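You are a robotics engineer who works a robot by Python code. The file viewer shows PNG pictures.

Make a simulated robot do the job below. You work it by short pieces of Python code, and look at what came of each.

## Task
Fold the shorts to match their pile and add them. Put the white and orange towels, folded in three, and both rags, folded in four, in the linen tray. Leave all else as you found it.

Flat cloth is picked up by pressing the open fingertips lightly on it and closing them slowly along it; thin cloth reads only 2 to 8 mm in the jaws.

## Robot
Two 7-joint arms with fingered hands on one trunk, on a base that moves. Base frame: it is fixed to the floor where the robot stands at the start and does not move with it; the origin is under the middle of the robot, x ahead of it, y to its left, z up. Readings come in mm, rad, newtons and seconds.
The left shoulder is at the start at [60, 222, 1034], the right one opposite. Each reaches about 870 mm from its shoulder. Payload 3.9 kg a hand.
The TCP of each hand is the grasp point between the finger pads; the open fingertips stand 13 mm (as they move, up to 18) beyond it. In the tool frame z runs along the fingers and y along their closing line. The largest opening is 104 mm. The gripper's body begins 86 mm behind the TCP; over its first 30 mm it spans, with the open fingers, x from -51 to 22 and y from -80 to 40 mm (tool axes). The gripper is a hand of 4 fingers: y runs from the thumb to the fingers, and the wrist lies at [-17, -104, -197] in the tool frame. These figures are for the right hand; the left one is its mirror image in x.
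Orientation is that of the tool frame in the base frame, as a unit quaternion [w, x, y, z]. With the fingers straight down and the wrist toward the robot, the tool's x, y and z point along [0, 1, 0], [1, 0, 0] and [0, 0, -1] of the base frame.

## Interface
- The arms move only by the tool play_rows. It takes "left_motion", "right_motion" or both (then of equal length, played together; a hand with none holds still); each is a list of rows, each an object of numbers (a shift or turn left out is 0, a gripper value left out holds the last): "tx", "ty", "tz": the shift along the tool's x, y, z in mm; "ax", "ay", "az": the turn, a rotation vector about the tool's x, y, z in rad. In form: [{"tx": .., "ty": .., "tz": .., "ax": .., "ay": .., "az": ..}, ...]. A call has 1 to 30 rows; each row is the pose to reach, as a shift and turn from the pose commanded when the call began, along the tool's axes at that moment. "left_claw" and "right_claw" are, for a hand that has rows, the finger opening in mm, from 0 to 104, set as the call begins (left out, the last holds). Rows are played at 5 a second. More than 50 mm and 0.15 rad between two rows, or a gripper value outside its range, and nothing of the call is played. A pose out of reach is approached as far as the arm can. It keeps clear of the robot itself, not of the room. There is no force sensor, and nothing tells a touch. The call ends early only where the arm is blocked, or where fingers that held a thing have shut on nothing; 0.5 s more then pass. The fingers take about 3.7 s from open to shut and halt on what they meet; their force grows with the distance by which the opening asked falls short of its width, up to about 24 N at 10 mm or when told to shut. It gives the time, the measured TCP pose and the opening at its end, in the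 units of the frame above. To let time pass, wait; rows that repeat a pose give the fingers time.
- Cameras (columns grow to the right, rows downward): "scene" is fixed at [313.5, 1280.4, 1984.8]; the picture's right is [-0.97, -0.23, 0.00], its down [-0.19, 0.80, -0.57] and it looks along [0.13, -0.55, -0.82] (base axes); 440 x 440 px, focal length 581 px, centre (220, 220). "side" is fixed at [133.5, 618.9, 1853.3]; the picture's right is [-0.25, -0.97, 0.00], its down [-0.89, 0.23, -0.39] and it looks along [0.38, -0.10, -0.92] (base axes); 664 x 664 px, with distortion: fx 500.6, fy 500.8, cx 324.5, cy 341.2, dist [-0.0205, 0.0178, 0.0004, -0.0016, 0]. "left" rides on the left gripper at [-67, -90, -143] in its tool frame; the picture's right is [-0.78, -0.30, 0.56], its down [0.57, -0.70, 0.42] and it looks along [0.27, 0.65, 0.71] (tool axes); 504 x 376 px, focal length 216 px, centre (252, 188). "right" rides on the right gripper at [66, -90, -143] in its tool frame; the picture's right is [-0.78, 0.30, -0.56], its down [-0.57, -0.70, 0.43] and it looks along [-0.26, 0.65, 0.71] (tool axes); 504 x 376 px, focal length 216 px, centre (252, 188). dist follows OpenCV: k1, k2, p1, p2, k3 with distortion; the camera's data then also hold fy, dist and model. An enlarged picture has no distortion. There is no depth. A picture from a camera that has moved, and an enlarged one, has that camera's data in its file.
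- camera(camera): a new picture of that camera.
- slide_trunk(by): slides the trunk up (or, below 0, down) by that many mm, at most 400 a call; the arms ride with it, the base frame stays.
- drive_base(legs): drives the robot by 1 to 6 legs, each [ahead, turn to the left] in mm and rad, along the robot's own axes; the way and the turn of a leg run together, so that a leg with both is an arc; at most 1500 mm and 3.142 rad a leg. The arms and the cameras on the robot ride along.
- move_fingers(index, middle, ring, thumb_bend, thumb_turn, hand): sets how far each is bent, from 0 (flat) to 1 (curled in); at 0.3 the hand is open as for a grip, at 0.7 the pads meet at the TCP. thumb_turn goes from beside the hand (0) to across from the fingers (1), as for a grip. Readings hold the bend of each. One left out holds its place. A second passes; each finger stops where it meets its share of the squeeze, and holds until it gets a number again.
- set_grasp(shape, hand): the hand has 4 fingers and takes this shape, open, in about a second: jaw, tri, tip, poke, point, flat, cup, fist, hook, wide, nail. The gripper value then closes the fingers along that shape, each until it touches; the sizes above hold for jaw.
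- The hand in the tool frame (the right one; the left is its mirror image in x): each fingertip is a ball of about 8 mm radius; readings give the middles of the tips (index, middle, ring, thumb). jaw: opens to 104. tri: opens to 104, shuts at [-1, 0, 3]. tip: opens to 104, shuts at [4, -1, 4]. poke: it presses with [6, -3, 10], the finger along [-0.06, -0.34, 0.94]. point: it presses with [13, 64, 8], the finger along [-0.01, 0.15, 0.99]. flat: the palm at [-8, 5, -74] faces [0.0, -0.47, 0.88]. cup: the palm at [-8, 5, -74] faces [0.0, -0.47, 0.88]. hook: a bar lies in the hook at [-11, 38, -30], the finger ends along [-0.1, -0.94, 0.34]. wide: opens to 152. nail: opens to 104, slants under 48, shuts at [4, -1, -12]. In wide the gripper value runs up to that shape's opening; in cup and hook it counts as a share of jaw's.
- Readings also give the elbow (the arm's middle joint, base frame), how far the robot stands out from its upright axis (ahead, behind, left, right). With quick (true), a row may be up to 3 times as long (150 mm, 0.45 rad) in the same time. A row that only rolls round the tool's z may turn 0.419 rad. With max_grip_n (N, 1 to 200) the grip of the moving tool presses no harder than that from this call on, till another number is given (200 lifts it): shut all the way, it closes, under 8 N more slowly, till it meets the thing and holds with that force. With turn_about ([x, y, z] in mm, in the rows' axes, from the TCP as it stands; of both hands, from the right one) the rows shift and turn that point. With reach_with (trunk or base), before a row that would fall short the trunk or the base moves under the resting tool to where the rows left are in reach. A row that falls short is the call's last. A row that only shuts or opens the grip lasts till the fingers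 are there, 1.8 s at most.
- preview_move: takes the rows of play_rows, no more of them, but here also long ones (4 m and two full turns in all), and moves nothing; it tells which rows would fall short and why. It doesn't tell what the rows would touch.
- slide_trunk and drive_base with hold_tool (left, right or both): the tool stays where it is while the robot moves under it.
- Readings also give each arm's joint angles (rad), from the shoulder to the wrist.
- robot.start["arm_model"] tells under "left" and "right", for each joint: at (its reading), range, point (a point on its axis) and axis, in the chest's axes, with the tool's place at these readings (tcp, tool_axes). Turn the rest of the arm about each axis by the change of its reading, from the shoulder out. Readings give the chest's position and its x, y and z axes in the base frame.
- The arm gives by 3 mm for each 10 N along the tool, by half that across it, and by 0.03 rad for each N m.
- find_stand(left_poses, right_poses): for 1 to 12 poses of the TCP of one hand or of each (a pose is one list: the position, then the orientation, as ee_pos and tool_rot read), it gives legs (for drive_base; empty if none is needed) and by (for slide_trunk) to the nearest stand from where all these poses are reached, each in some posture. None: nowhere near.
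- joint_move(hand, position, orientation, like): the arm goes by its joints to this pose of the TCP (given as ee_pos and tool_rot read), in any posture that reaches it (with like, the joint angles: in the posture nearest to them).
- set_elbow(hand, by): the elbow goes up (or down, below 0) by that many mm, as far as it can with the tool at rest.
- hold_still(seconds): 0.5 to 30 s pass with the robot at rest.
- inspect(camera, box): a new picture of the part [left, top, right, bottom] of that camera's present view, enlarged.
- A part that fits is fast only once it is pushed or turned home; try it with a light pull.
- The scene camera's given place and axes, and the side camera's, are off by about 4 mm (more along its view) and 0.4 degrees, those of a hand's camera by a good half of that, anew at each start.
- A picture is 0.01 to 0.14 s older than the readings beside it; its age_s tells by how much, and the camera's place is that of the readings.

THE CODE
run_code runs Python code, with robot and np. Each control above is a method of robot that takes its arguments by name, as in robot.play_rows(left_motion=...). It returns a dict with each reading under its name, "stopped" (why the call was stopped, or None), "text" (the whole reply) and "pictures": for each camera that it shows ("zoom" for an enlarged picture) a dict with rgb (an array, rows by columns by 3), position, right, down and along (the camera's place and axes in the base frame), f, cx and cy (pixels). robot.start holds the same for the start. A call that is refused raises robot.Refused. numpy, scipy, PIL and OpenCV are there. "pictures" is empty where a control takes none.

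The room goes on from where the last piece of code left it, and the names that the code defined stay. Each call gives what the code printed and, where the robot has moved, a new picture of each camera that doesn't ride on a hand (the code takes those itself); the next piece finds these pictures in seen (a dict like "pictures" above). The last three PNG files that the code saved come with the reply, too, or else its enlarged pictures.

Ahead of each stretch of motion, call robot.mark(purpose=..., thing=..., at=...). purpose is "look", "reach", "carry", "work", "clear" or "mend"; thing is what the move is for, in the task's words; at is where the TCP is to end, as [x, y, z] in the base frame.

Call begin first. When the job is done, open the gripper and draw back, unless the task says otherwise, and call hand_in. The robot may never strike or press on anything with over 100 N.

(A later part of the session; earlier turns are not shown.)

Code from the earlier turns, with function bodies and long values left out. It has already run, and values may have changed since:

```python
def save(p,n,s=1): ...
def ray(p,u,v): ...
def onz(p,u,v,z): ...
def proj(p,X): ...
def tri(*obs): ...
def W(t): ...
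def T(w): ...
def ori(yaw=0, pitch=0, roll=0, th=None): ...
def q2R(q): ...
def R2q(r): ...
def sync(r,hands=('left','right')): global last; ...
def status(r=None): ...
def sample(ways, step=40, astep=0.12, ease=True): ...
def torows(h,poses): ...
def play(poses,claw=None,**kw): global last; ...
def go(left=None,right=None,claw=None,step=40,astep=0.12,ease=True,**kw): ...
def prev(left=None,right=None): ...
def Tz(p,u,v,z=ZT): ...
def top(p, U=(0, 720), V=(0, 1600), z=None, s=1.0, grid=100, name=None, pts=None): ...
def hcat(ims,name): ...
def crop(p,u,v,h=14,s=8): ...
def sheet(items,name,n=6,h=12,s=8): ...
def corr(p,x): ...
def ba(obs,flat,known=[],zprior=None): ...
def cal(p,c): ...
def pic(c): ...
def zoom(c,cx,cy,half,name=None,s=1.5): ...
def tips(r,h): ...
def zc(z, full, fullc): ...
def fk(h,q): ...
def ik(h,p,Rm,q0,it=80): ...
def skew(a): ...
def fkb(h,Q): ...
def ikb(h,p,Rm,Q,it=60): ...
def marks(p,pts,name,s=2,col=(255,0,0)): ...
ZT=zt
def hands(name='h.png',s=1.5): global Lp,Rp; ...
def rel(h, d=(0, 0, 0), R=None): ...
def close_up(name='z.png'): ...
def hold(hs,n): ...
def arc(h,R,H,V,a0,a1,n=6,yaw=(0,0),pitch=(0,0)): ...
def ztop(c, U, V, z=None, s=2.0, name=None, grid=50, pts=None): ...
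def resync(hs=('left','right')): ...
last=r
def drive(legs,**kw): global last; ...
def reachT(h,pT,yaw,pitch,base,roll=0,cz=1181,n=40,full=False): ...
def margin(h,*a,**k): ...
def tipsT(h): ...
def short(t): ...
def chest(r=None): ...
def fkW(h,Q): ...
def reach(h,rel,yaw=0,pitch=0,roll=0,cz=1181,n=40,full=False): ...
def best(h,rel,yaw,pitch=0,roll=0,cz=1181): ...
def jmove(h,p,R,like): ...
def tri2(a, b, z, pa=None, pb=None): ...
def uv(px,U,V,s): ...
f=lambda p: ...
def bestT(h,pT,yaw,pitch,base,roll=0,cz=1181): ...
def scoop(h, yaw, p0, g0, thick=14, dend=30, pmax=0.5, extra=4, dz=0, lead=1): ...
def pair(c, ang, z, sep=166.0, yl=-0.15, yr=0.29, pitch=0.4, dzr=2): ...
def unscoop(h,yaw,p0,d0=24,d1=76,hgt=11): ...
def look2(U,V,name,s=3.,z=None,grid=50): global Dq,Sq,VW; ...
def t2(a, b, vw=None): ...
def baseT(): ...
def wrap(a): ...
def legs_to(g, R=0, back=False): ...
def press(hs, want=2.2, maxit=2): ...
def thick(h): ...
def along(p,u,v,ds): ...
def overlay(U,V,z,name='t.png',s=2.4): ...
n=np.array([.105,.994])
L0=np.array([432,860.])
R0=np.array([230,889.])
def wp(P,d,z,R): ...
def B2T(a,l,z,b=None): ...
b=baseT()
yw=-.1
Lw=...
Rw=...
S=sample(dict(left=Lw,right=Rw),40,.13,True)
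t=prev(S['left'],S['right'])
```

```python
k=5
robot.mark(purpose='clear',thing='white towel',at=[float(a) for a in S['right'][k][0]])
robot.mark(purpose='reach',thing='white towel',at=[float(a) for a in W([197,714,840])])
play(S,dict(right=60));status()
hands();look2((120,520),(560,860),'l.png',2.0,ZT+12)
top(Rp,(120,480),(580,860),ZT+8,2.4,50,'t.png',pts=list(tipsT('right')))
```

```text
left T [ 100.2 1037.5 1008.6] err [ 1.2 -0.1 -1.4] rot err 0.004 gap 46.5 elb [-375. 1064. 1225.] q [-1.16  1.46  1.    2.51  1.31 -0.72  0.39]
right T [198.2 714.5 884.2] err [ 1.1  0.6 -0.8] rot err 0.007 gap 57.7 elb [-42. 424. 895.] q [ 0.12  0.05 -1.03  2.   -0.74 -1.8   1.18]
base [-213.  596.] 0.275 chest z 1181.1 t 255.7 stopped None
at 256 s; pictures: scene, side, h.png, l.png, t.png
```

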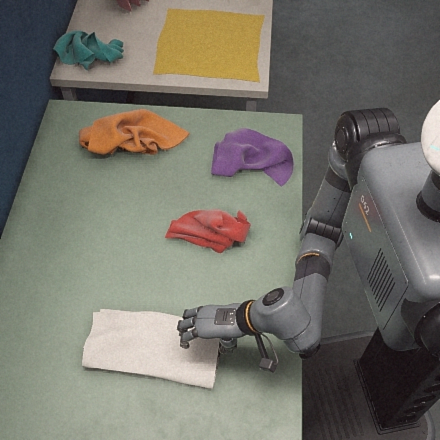

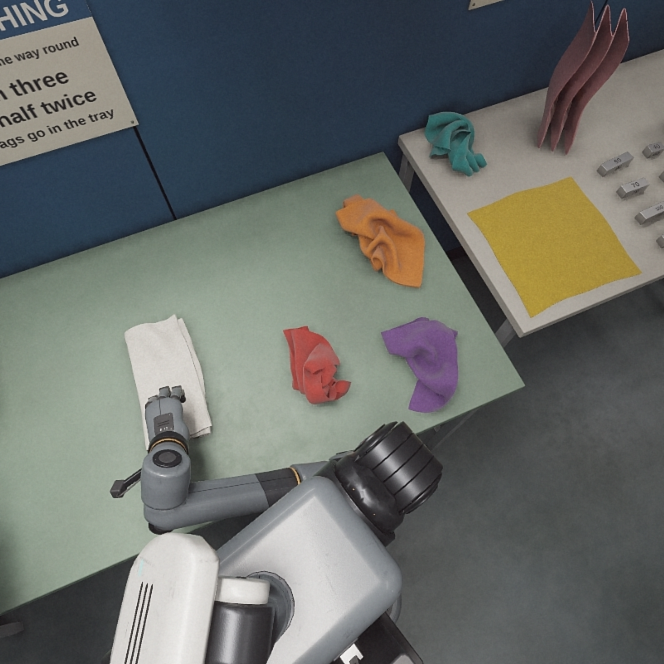

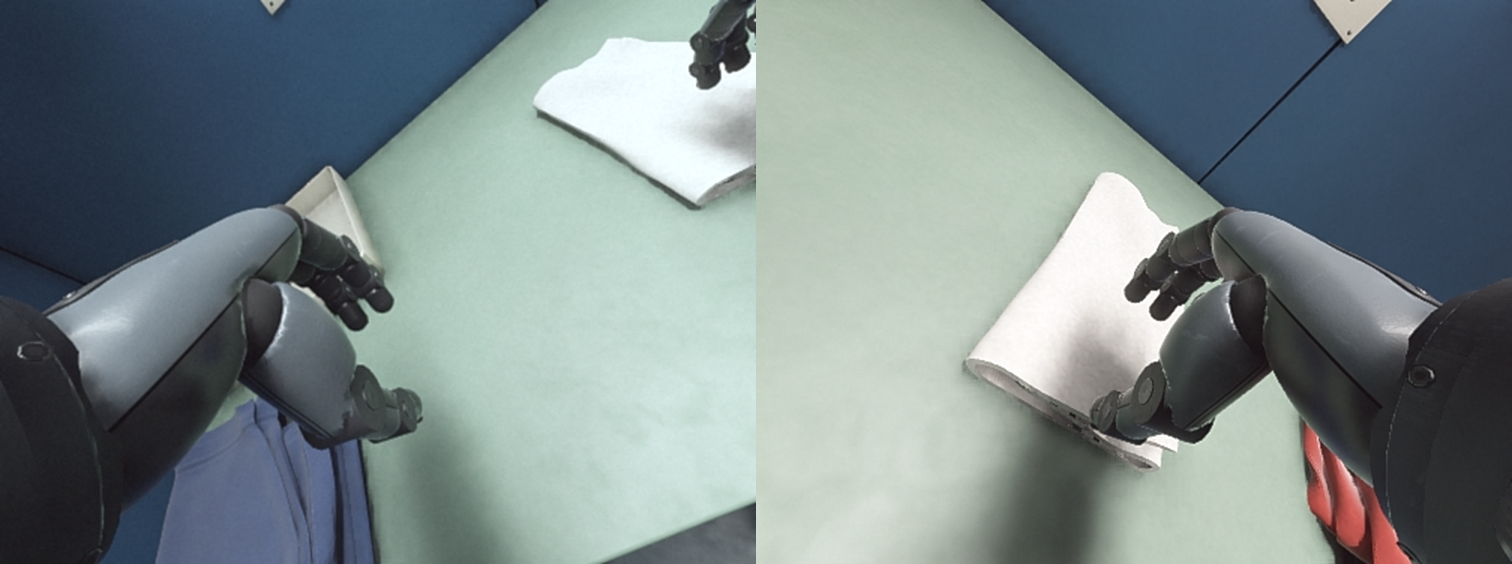

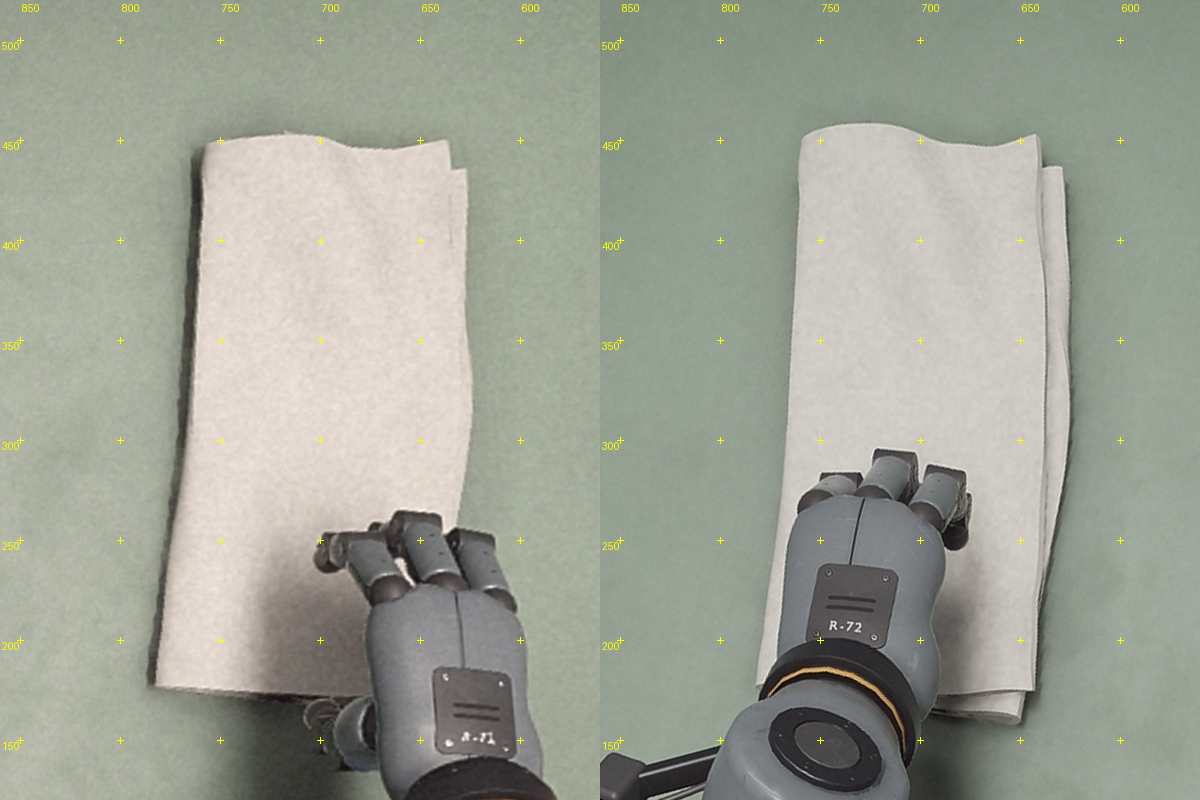

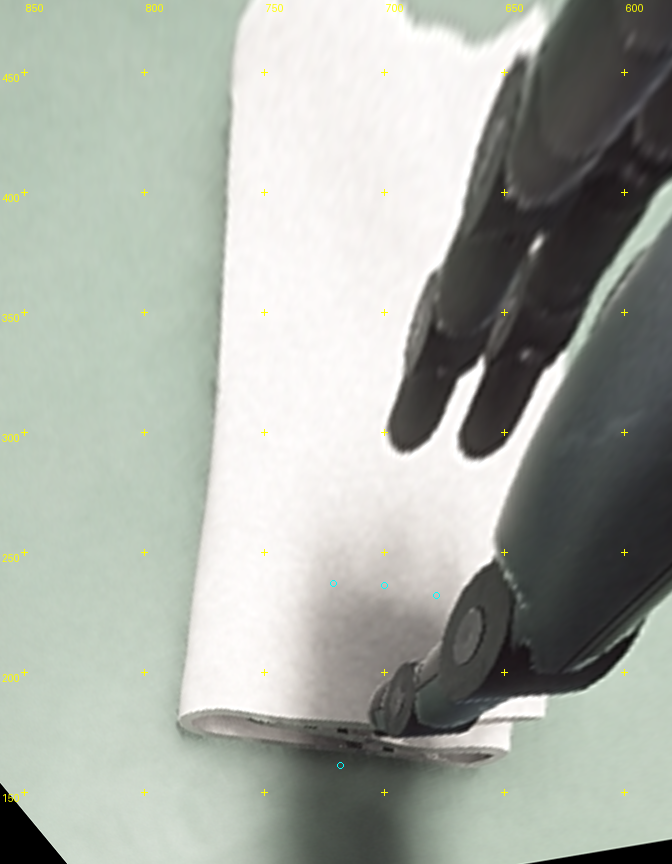

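```python
go(right=[(W([188,717,852]),ori(yw,.16)),(W([188,717,838]),ori(yw,.16))],step=20)
press(('right',));status();print(tipsT('right'))
hands();zoom('right',242,245,80,'z.png',1.6)
```

```text
give {'right': np.float64(1.9)} z {'right': 839.9}
left T [  99.6 1037.2 1009.1] err [ 0.6 -0.5 -0.9] rot err 0.004 gap 46.5 elb [-375. 1064. 1225.] q [-1.16  1.46  1.    2.51  1.31 -0.72  0.39]
right T [188.7 716.8 839.9] err [ 0.7 -0.1  1.9] rot err 0.003 gap 57.7 elb [-56. 413. 893.] q [ 0.06  0.07 -1.04  1.93 -0.72 -1.72  1.25]
base [-213.  597.] 0.275 chest z 1181.6 t 256.6 stopped None
[[228. 723. 842.]
 [226. 702. 842.]
 [223. 680. 845.]
 [152. 721. 831.]]
at 257 s; pictures: scene, side, h.png, z.png
```

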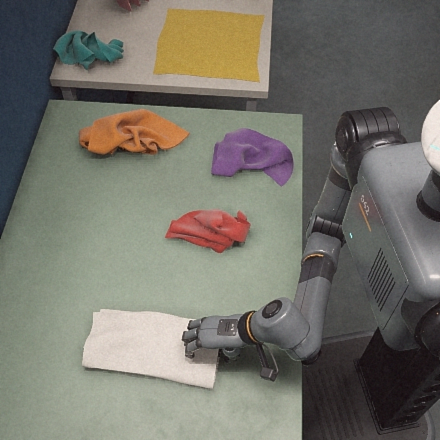

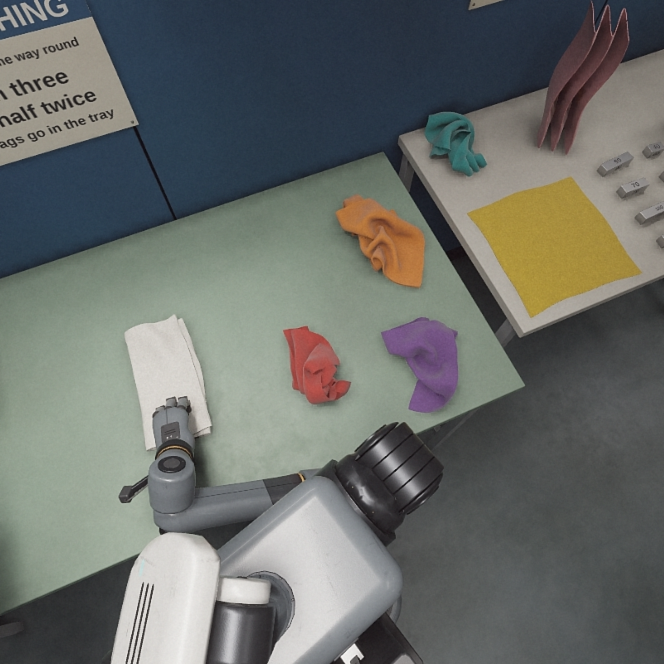

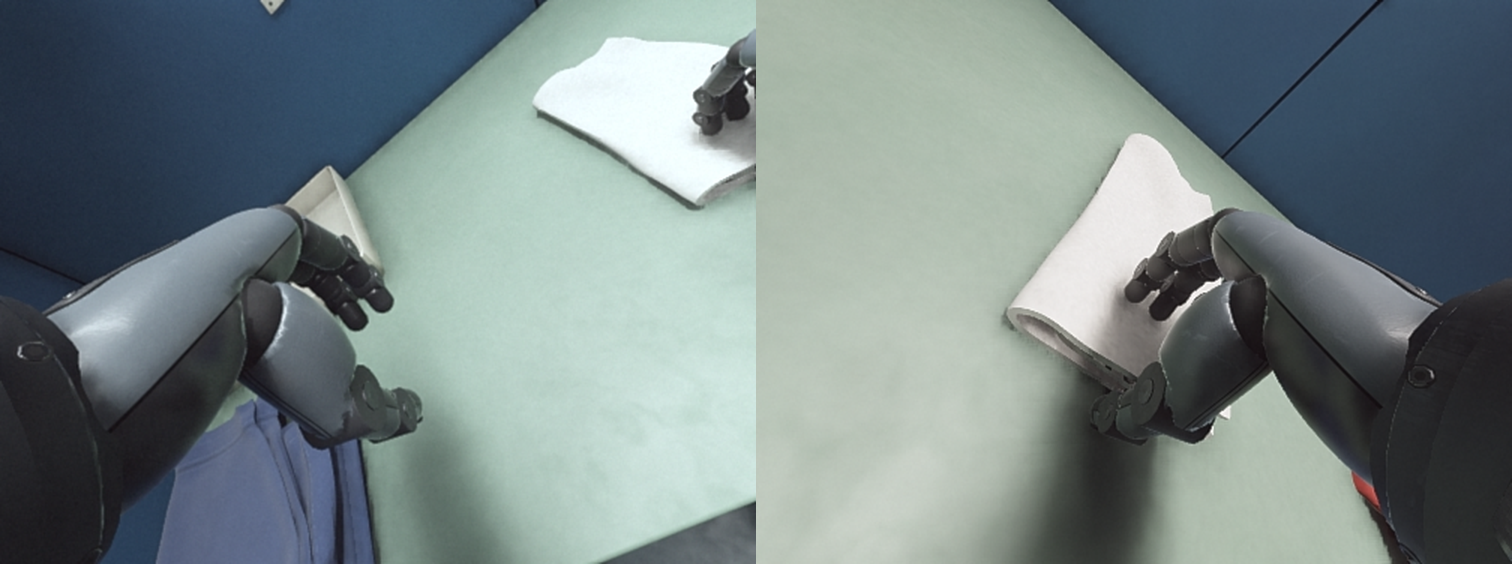

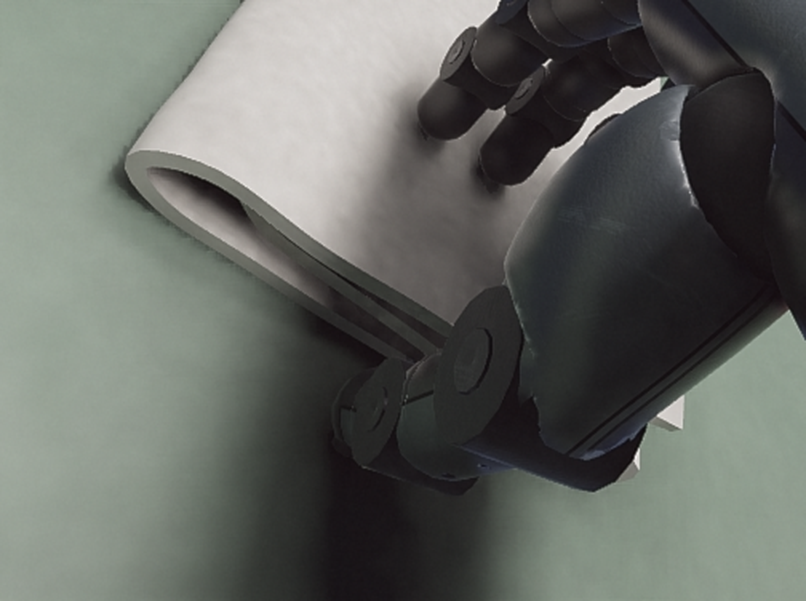

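```python
rows=scoop('right',yw,.16,60,extra=5)
print(len(rows),T(rows[-1][0]),short(prev(right=rows)))
play({'right':rows},dict(right=0));status();print(thick('right'),tipsT('right'))
hands();zoom('right',242,245,80,'z.png',1.6)
```

```text
14 [210.6995201  714.72245109 837.71082222] every row is in reach
left T [  99.4 1036.9 1009.2] err [ 0.4 -0.8 -0.8] rot err 0.005 gap 46.5 elb [-375. 1064. 1225.] q [-1.16  1.46  1.    2.51  1.31 -0.72  0.39]
right T [211.4 714.8 841.5] err [0.7 0.2 3.8] rot err 0.005 gap 0.0 elb [-42. 391. 894.] q [ 0.09  0.16 -1.11  1.85 -0.92 -1.62  1.4 ]
base [-213.  596.] 0.275 chest z 1181.5 t 259.8 stopped None
[4.1 5.8] [[218. 721. 839.]
 [217. 703. 838.]
 [210. 686. 841.]
 [201. 715. 834.]]
at 260 s; pictures: scene, side, h.png, z.png
```

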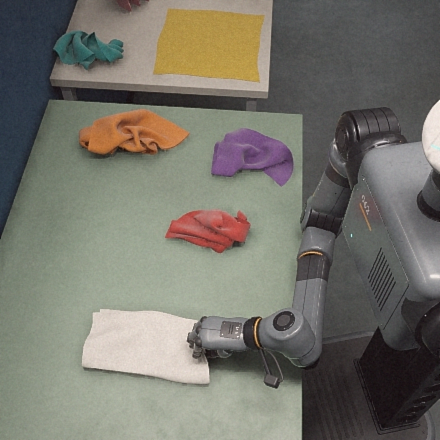

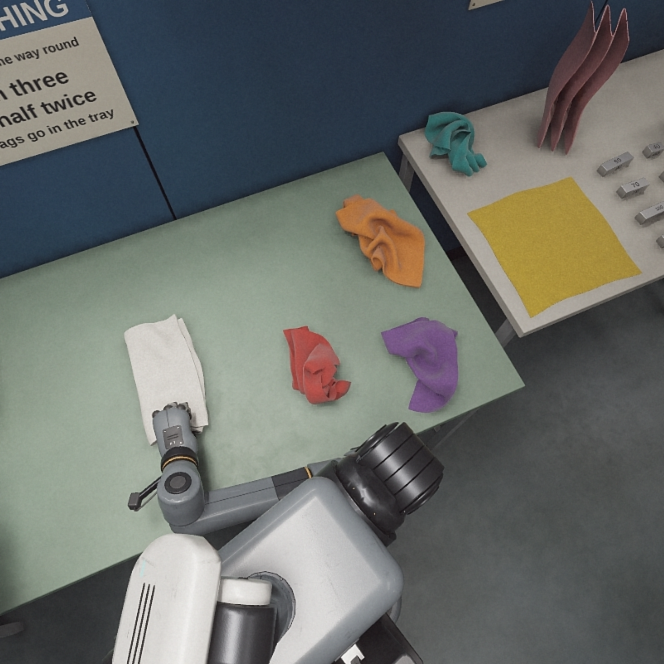

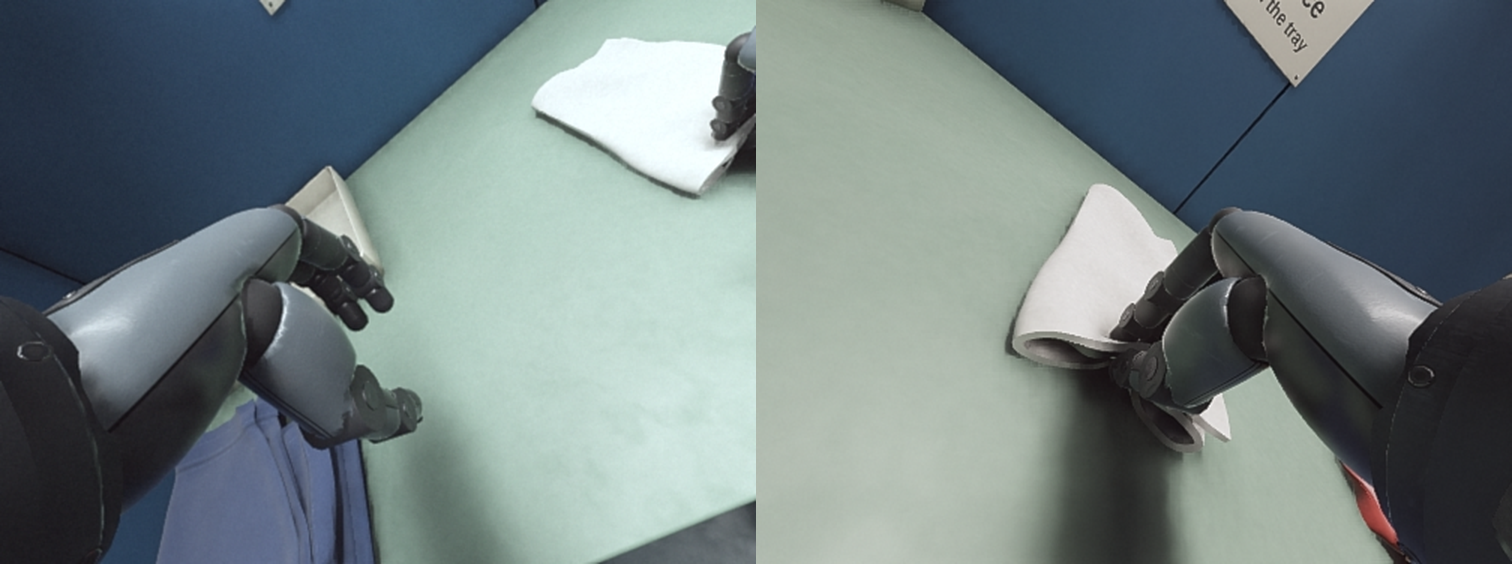

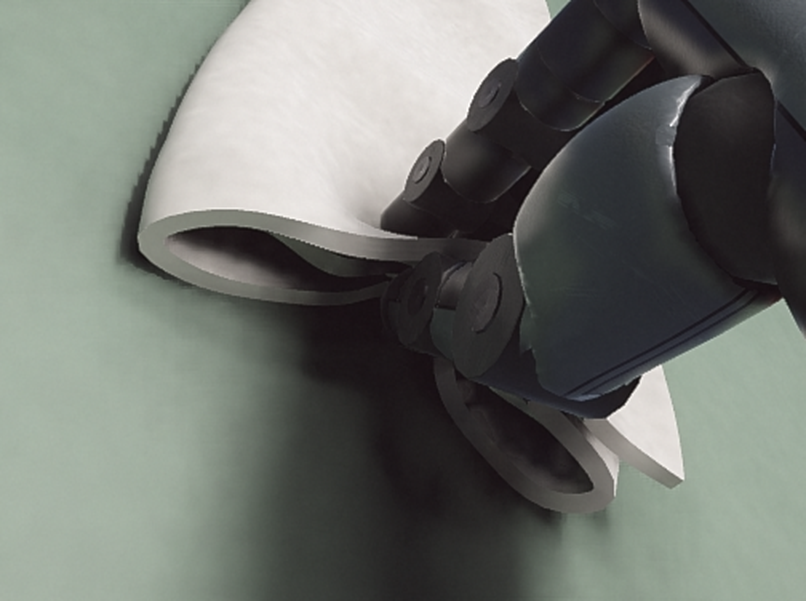

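```python
robot.mark(purpose='carry',thing='white towel',at=[float(a) for a in W([610,1285,845])])
go(right=[(W([216,714,862]),ori(yw,.36)),(W([245,712,935]),ori(yw,.36))],step=22)
status();print(thick('right'))
hands();zoom('right',242,245,80,'z.png',1.6);zoom('left',440,90,80,'z2.png',1.6)
```

```text
left T [ 100.  1037.4 1008.9] err [ 1.  -0.2 -1.1] rot err 0.004 gap 46.5 elb [-375. 1064. 1225.] q [-1.16  1.46  1.    2.51  1.31 -0.72  0.39]
right T [246.8 712.7 934.6] err [ 1.6  1.  -0.4] rot err 0.004 gap 0.0 elb [-10. 432. 902.] q [ 0.22  0.05 -0.96  1.99 -0.8  -1.76  1.12]
base [-213.  597.] 0.275 chest z 1181.5 t 261.7 stopped None
[3.3 5.8]
at 262 s; pictures: scene, side, h.png, z.png, z2.png
```

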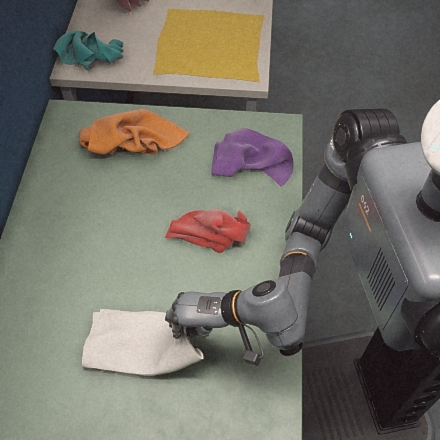

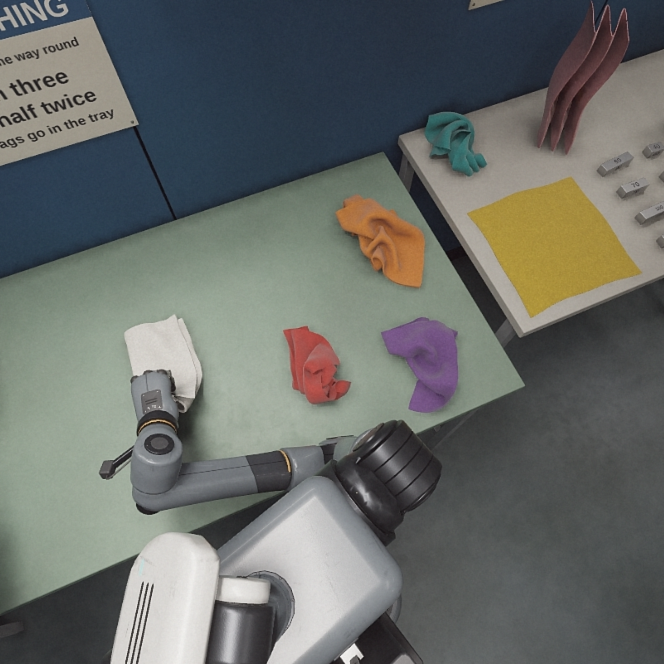

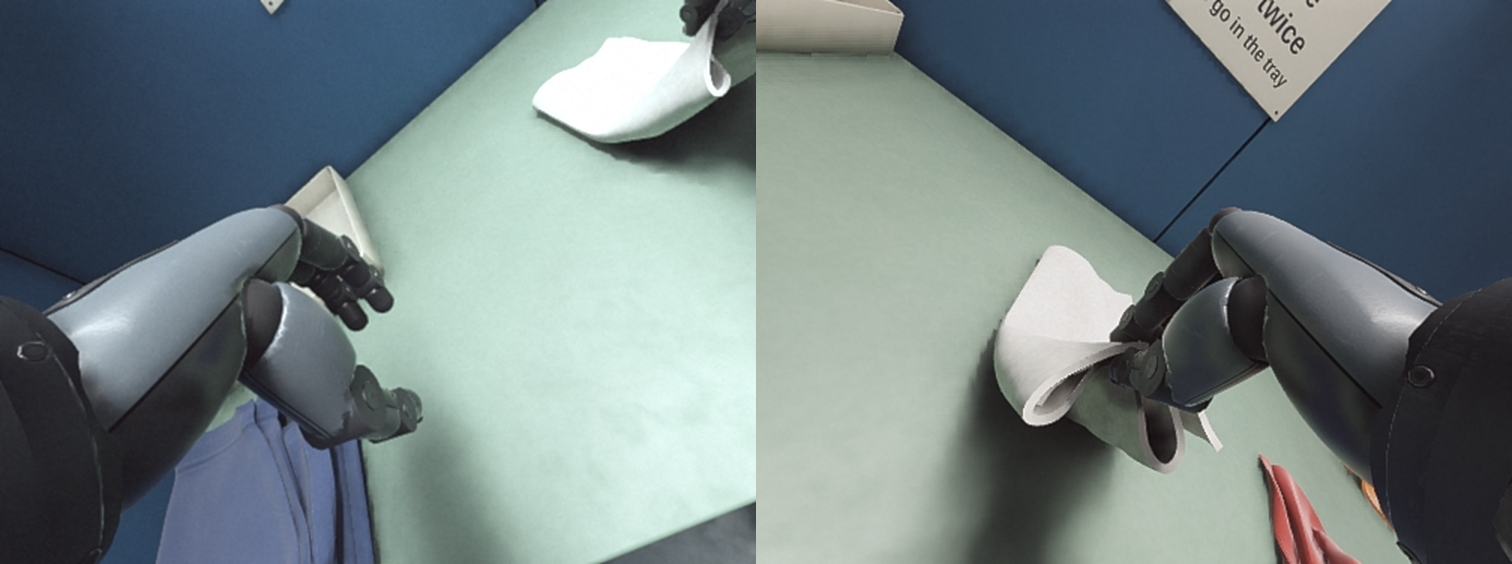

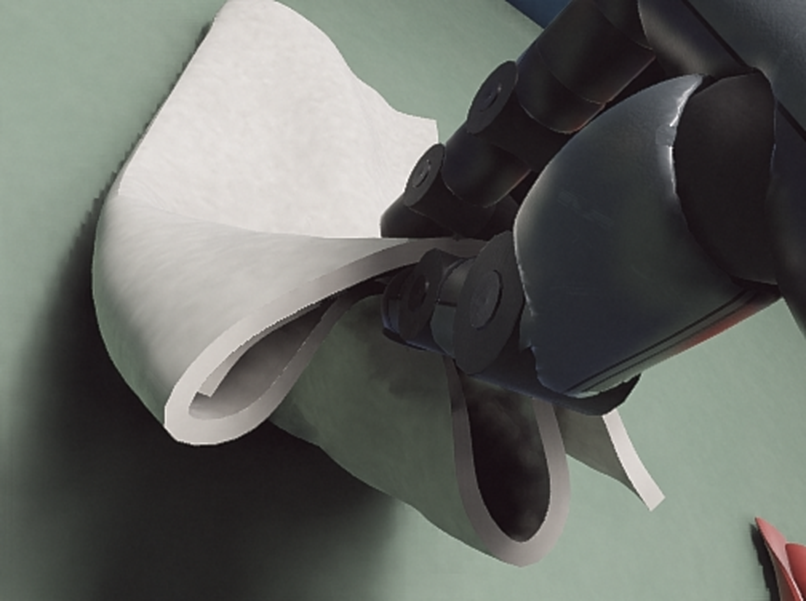

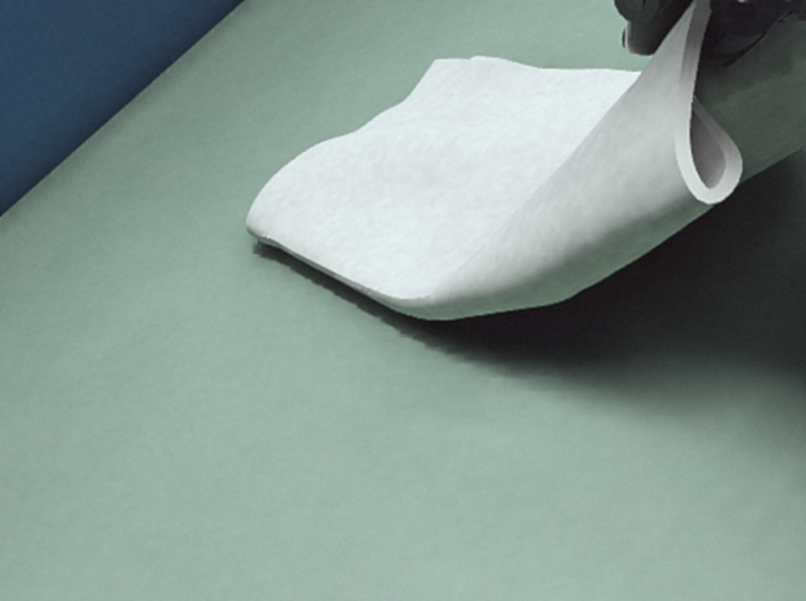

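```python
Rw=[(W([325,706,1040]),ori(yw,.36)),(W([405,700,1110]),ori(yw,.3)),(W([425,700,1150]),ori(.1,.25)),(W([440,720,1190]),ori(1.5,.2))]
S=sample(dict(right=Rw),32,.11,True)
t=prev(right=S['right']);print(len(S['right']),short(t))
bt=np.array([-178,1096,1.5])
print(bestT('right',[440,720,1190],1.5,.2,np.array([-213,597,1.5])))
for p,pt in(([610,1500,1150],.2),([610,1500,1100],.3),([610,1285,845],.36),([450,1285,845],.36),([450,1500,1100],.3)):
    print(p,bestT('right',p,1.57,pt,bt))
print(last['text'][-900:])
zoom('scene',380,340,80,'z.png',2)
```

```text
24 every row is in reach
(array([ 2.3 ,  1.05,  1.45,  1.47, -1.56, -1.94, -2.  ]), array([ 186.,  795., 1402.]))
[610, 1500, 1150] (array([ 0.62,  1.36,  0.57,  0.82,  1.17, -1.62, -0.74]), array([ 330., 1237., 1175.]))
[610, 1500, 1100] (array([ 0.39,  1.21,  0.8 ,  1.  ,  1.2 , -1.55, -0.76]), array([ 327., 1219., 1119.]))
[610, 1285, 845] (array([-0.22,  0.82,  1.21,  1.03,  1.45, -1.48, -1.3 ]), array([ 275., 1087., 1009.]))
[450, 1285, 845] (array([-0.77,  0.45,  0.96,  1.91,  1.7 , -1.09, -1.01]), array([ 161.,  942., 1002.]))
[450, 1500, 1100] (array([-0.13,  0.98,  0.89,  1.89,  1.32, -1.44, -0.23]), array([ 301., 1121., 1038.]))
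.52, 0.52, 1.0]
left_fingertips: [[-10.2, 31.2, 4.8], [11.3, 31.1, 3.4], [31.6, 30.7, 1.8], [-0.1, -31.1, 2.8]]
left_joint angles: [-1.159, 1.456, 1.004, 2.51, 1.314, -0.717, 0.387]
left_elbow: [-179.0, 1116.0, 1225.1]
right_ee_pos: [487.7, 859.2, 934.6]
right_tool_rot: [0.125, 0.678, 0.713, 0.129]
right_finger_gap: 0.0
right_shape: jaw
right_bend: [0.7, 0.7, 0.72, 0.67, 1.0]
right_fingertips: [[6.8, 3.4, 3.2], [-11.5, 4.2, 6.0], [-29.0, 1.0, 1.4], [-1.0, -12.2, 2.4]]
right_joint angles: [0.225, 0.052, -0.958, 1.988, -0.796, -1.765, 1.117]
right_elbow: [275.0, 544.0, 901.8]
right joints allow a turn about the tool's z of: [0.349, -5.411]
trunk travel left (down, up): [-635.0, 305.0]
robot x, y, heading: [50.1, 676.9, 0.422]
stands out: [500.0, 240.0, 570.0, 290.0]
chest position: [50.2, 674.2, 1181.5]
chest axes: [[0.9127, 0.4086, -0.0001], [-0.4086, 0.9127, -0.0002], [0.0, 0.0002, 1.0]]
at 262 s; pictures: scene, side, z.png
```

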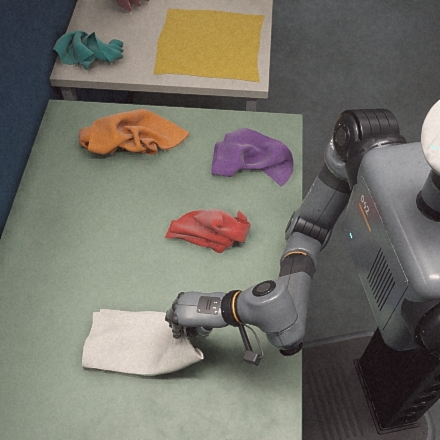

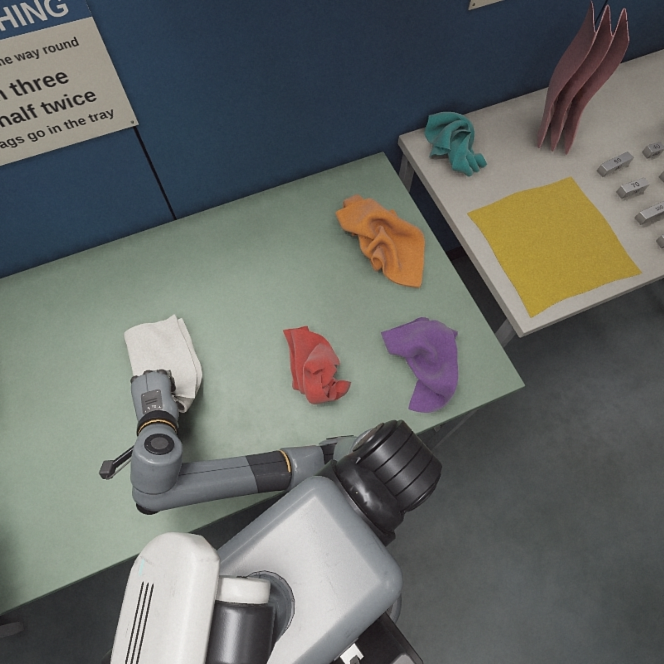

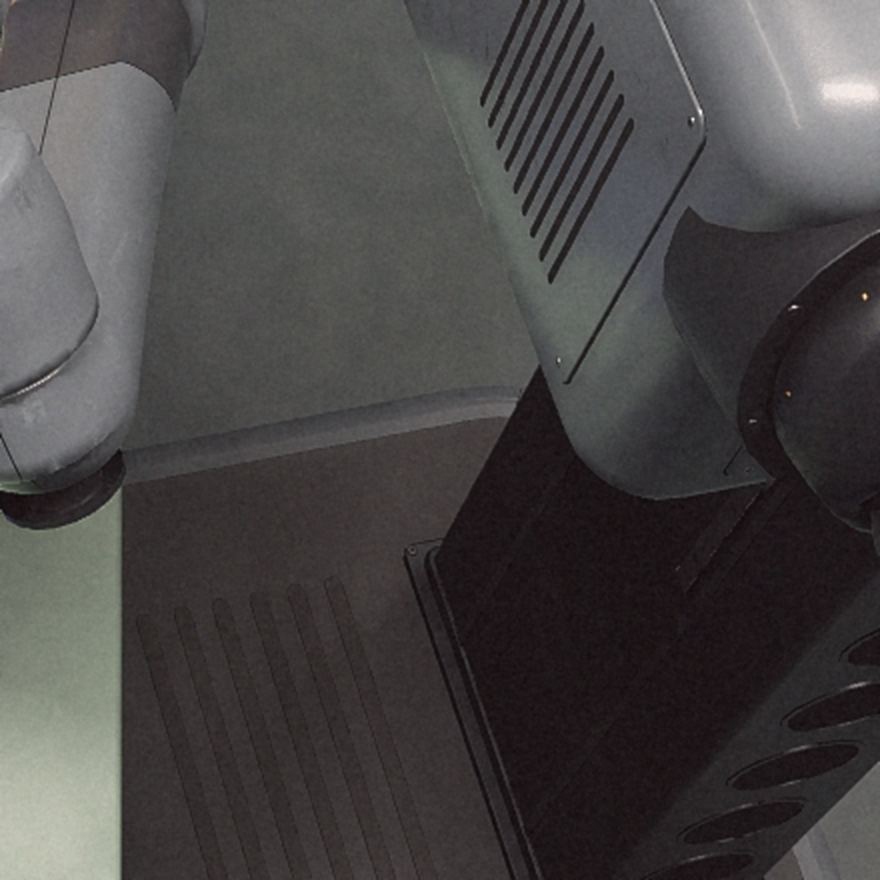

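```python
def asif(pT,yaw,pitch,b,dz=0,roll=0):
    # pose that, from where the base stands now, equals (pT,yaw) seen from stand b with the trunk dz higher
    b0=baseT();d=np.array(pT[:2],float)-b[:2];c,s=np.cos(b[2]),np.sin(b[2])
    q=B2T(c*d[0]+s*d[1],-s*d[0]+c*d[1],pT[2]-dz,b0)
    return (W(q),ori(yaw-b[2]+b0[2],pitch,roll))
b0=baseT()
for dz,pt in((0,.2),(0,.45),(80,.3),(120,.3)):
    seq=[asif([325,706,1040],yw,.36,b0),asif([405,700,1110-0],yw,.36,b0),asif([425,700,1150],.1,pt,b0,dz*.5),asif([450,760,1190],1.3,pt,b0,dz)]
    seq+=[asif([450,760,1190],1.3,pt,np.array([b0[0],b0[1],h]),dz) for h in(.6,.9,1.2,1.5)]
    seq+=[asif(p,1.57,q,bt,dz) for p,q in(([610,1490,1180],.3),([610,1490,1100],.3),([610,1400,980],.36),([610,1285,845],.36))]
    print(dz,pt,short(prev(right=seq))[:700])
print(robot.start['arm_model']['right']['joints'] if 'joints' in robot.start['arm_model']['right'] else robot.start['arm_model']['right'])
```

```text
0 0.2 every row is in reach
0 0.45 every row is in reach
80 0.3 every row is in reach
120 0.3 right hand would fall short: row 12 (row 12: the arm is stretched; short by 23.0 mm and 0.0 rad; the last pose is in reach with the trunk moved by -150.0 mm; with reach_with the robot looks for a place from which the rows are in r
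{'at': [1.61268, 0.81769, -1.03777, 1.80519, -1.95826, 1.6441, -1.87152], 'range': [[-1.15192, 2.96706], [-0.40143, 2.56563], [-2.56563, 2.56563], [0.03491, 2.51327], [-2.86234, 2.86234], [-2.00713, 2.00713], [-3.00197, 3.00197]], 'point': [[69.9, -153.7, 0.1], [90.4, -216.9, 20.5], [165.7, -257.0, 36.2], [353.5, -324.6, 81.2], [402.4, -227.9, 113.6], [400.0, 11.2, 131.6], [433.3, 10.9, 87.8]], 'axis': [[0.0, -0.9554, 0.2954], [0.0419, -0.2951, -0.9545], [0.8682, -0.4621, 0.181], [-0.2874, -0.1708, 0.9425], [0.1918, 0.9538, 0.2314], [-0.7602, 0.2935, -0.5796], [0.605, -0.0053, -0.7962]], 'slides': [False, False, False, False, False, False, False], 'tcp': [505.3, 26.7, -64.7], 'tool_axes': [[0.0009, 1.0, -0.006], [1.0, -0.0009, 0.004], [0.004, -0.006, -1.0]]}
at 262 s; pictures: scene, side
```

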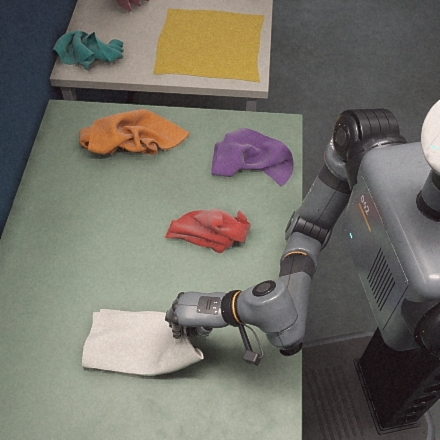

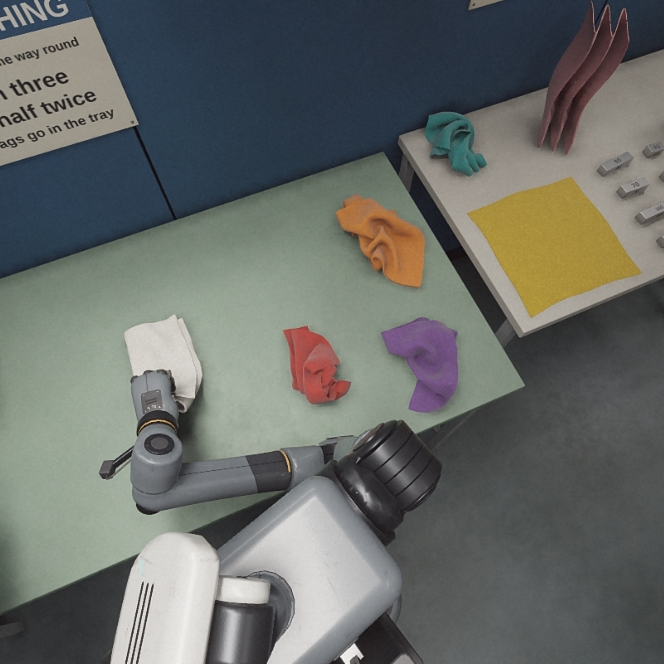

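```python
Rw=[(W([325,706,1040]),ori(yw,.36)),(W([405,700,1110]),ori(yw,.38)),(W([425,705,1150]),ori(.1,.42)),(W([450,760,1190]),ori(1.3,.45))]
S=sample(dict(right=Rw),32,.11,True)
t=prev(right=S['right']);print(len(S['right']),short(t))
if t.startswith('every'):
    play(S);status();print(thick('right'));hands();zoom('scene',120,340,100,'z.png',2)
```

```text
22 every row is in reach
left T [ 100.  1037.5 1008.7] err [ 1.  -0.1 -1.3] rot err 0.004 gap 46.5 elb [-375. 1064. 1225.] q [-1.16  1.46  1.    2.51  1.31 -0.72  0.39]
right T [ 451.4  761.  1189.3] err [ 1.3  1.2 -0.7] rot err 0.006 gap 0.0 elb [ 197.  447. 1084.] q [ 1.07  0.3  -0.09  1.52  1.05 -1.43 -0.28]
base [-213.  597.] 0.275 chest z 1181.9 t 266.7 stopped None
[2.2 4.4]
at 268 s; pictures: scene, side, h.png, z.png
```

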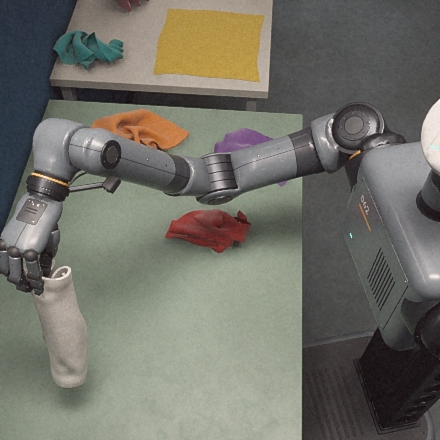

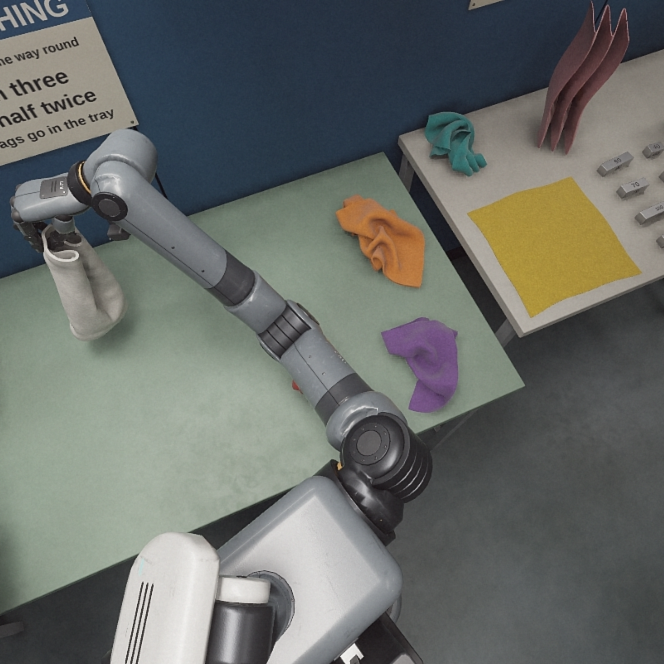

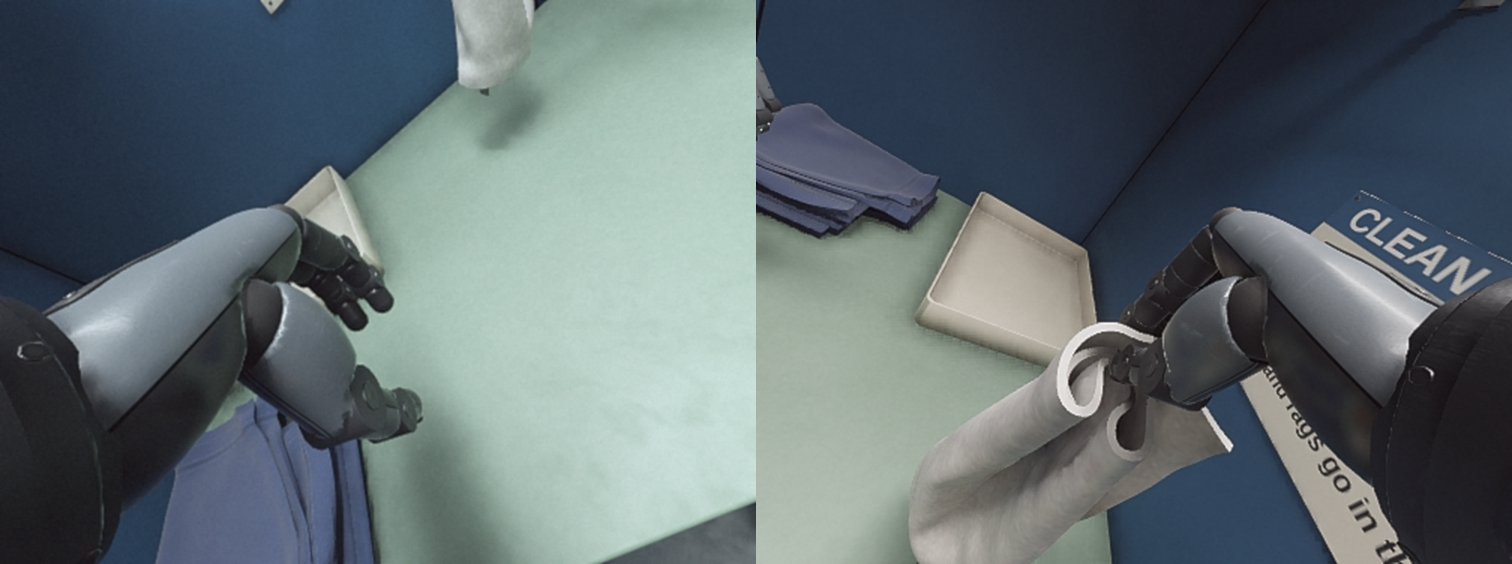

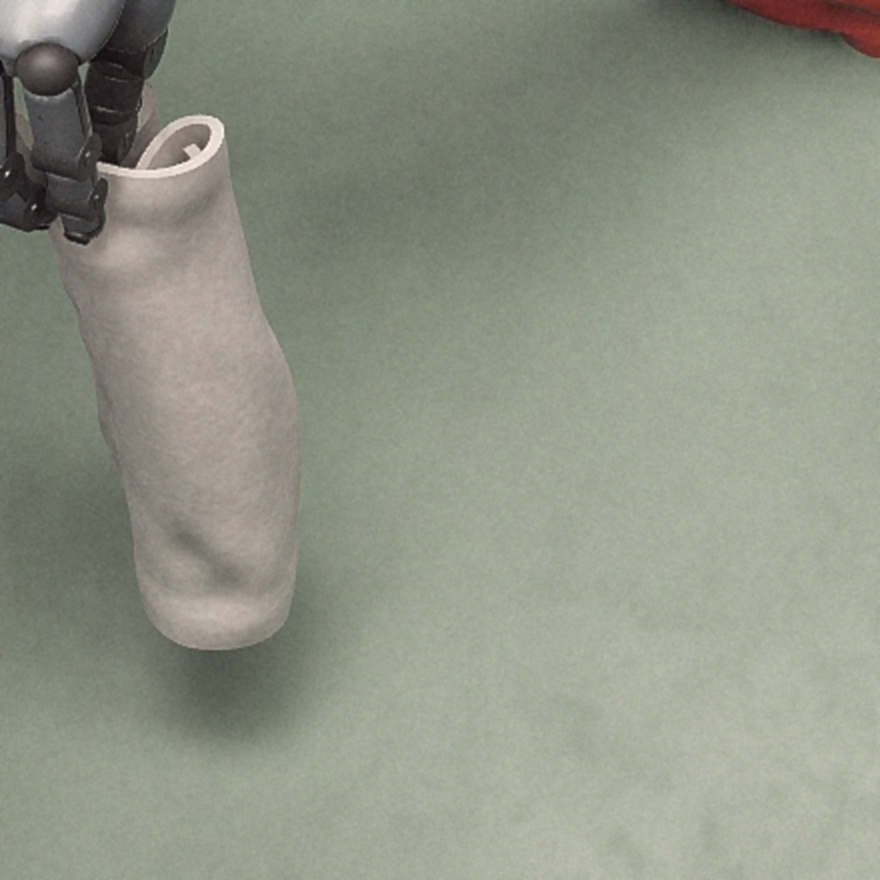

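```python
zoom('side',80,270,85,'z.png',1.3);zoom('right',225,285,90,'z2.png',2);zoom('left',330,45,45,'z3.png',1.5);print(thick('right'))
```

```text
[2.2 4.4]
at 268 s; pictures: z.png, z2.png, z3.png
```

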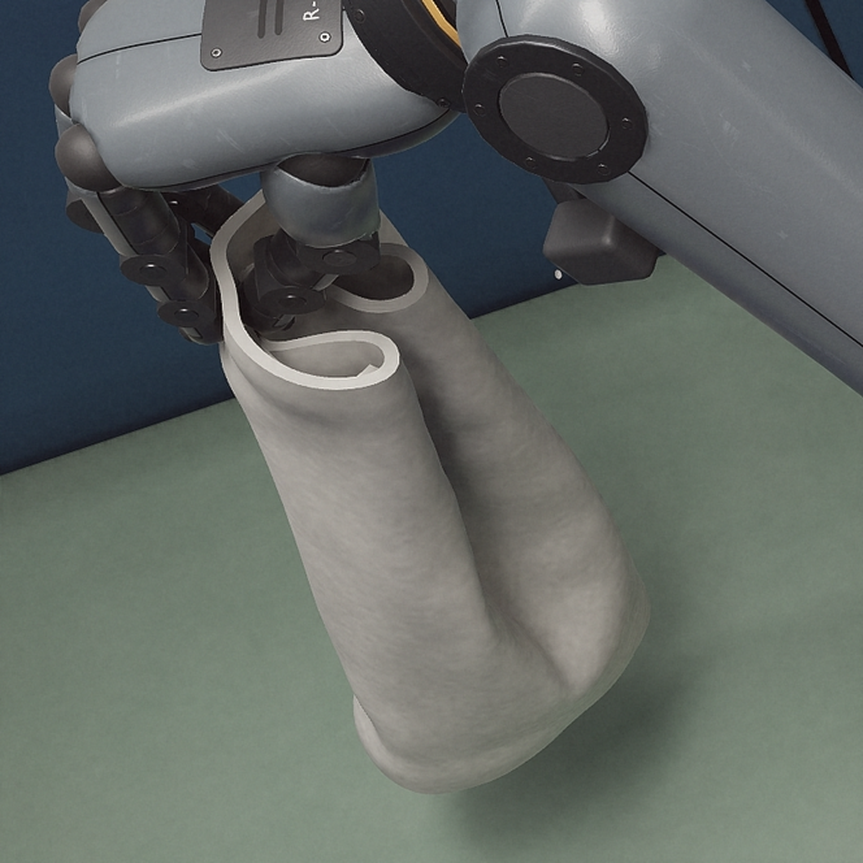

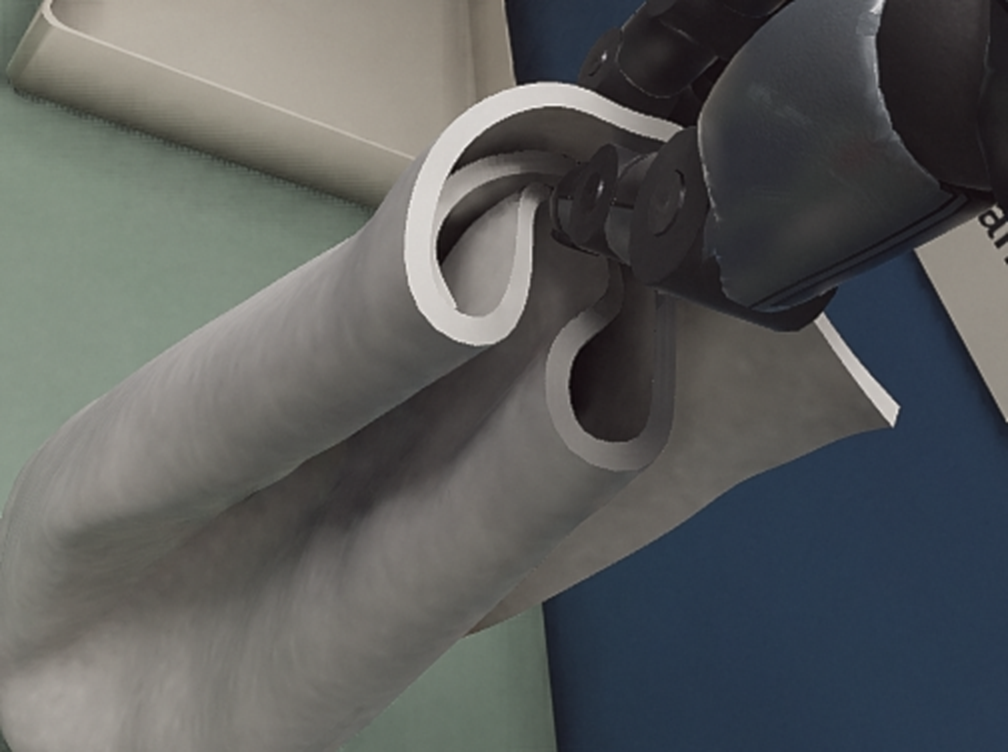

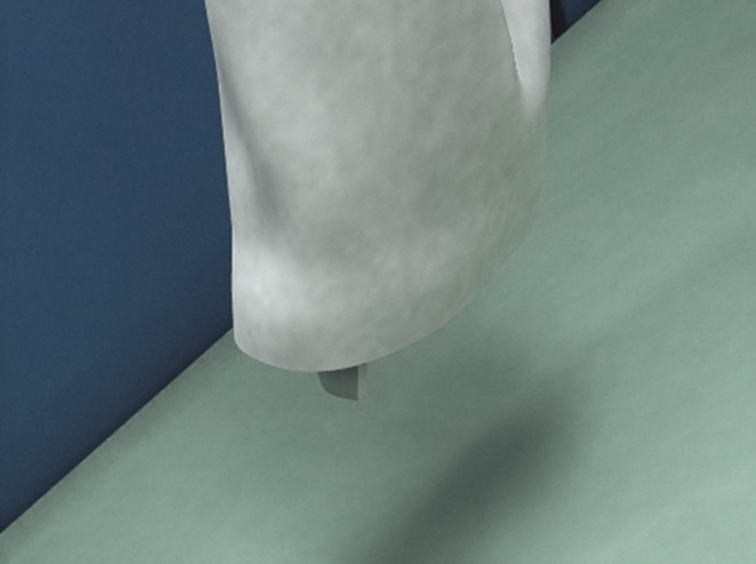

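```python
b=baseT()
drive([[0,round(1.5-b[2],3)]],hold_tool='right');status();print(thick('right'),last['stands out'])
hands()
```

```text
left T [-524.4 1038.9 1009.1] err [-1.8  4.3 -0.9] rot err 0.002 gap 46.5 elb [-711.  602. 1227.] q [-1.17  1.46  1.02  2.51  1.32 -0.71  0.39]
right T [ 451.4  761.3 1188.8] err [0. 0. 0.] rot err 0.000 gap 0.0 elb [ 251.  626. 1014.] q [-0.01  0.86  1.62  2.03  1.28 -2.01 -0.28]
base [-214.  591.] 1.5 chest z 1181.3 t 278.2 stopped None
[1.3 3.5] [490.0, 240.0, 570.0, 700.0]
at 279 s; pictures: scene, side, h.png
```

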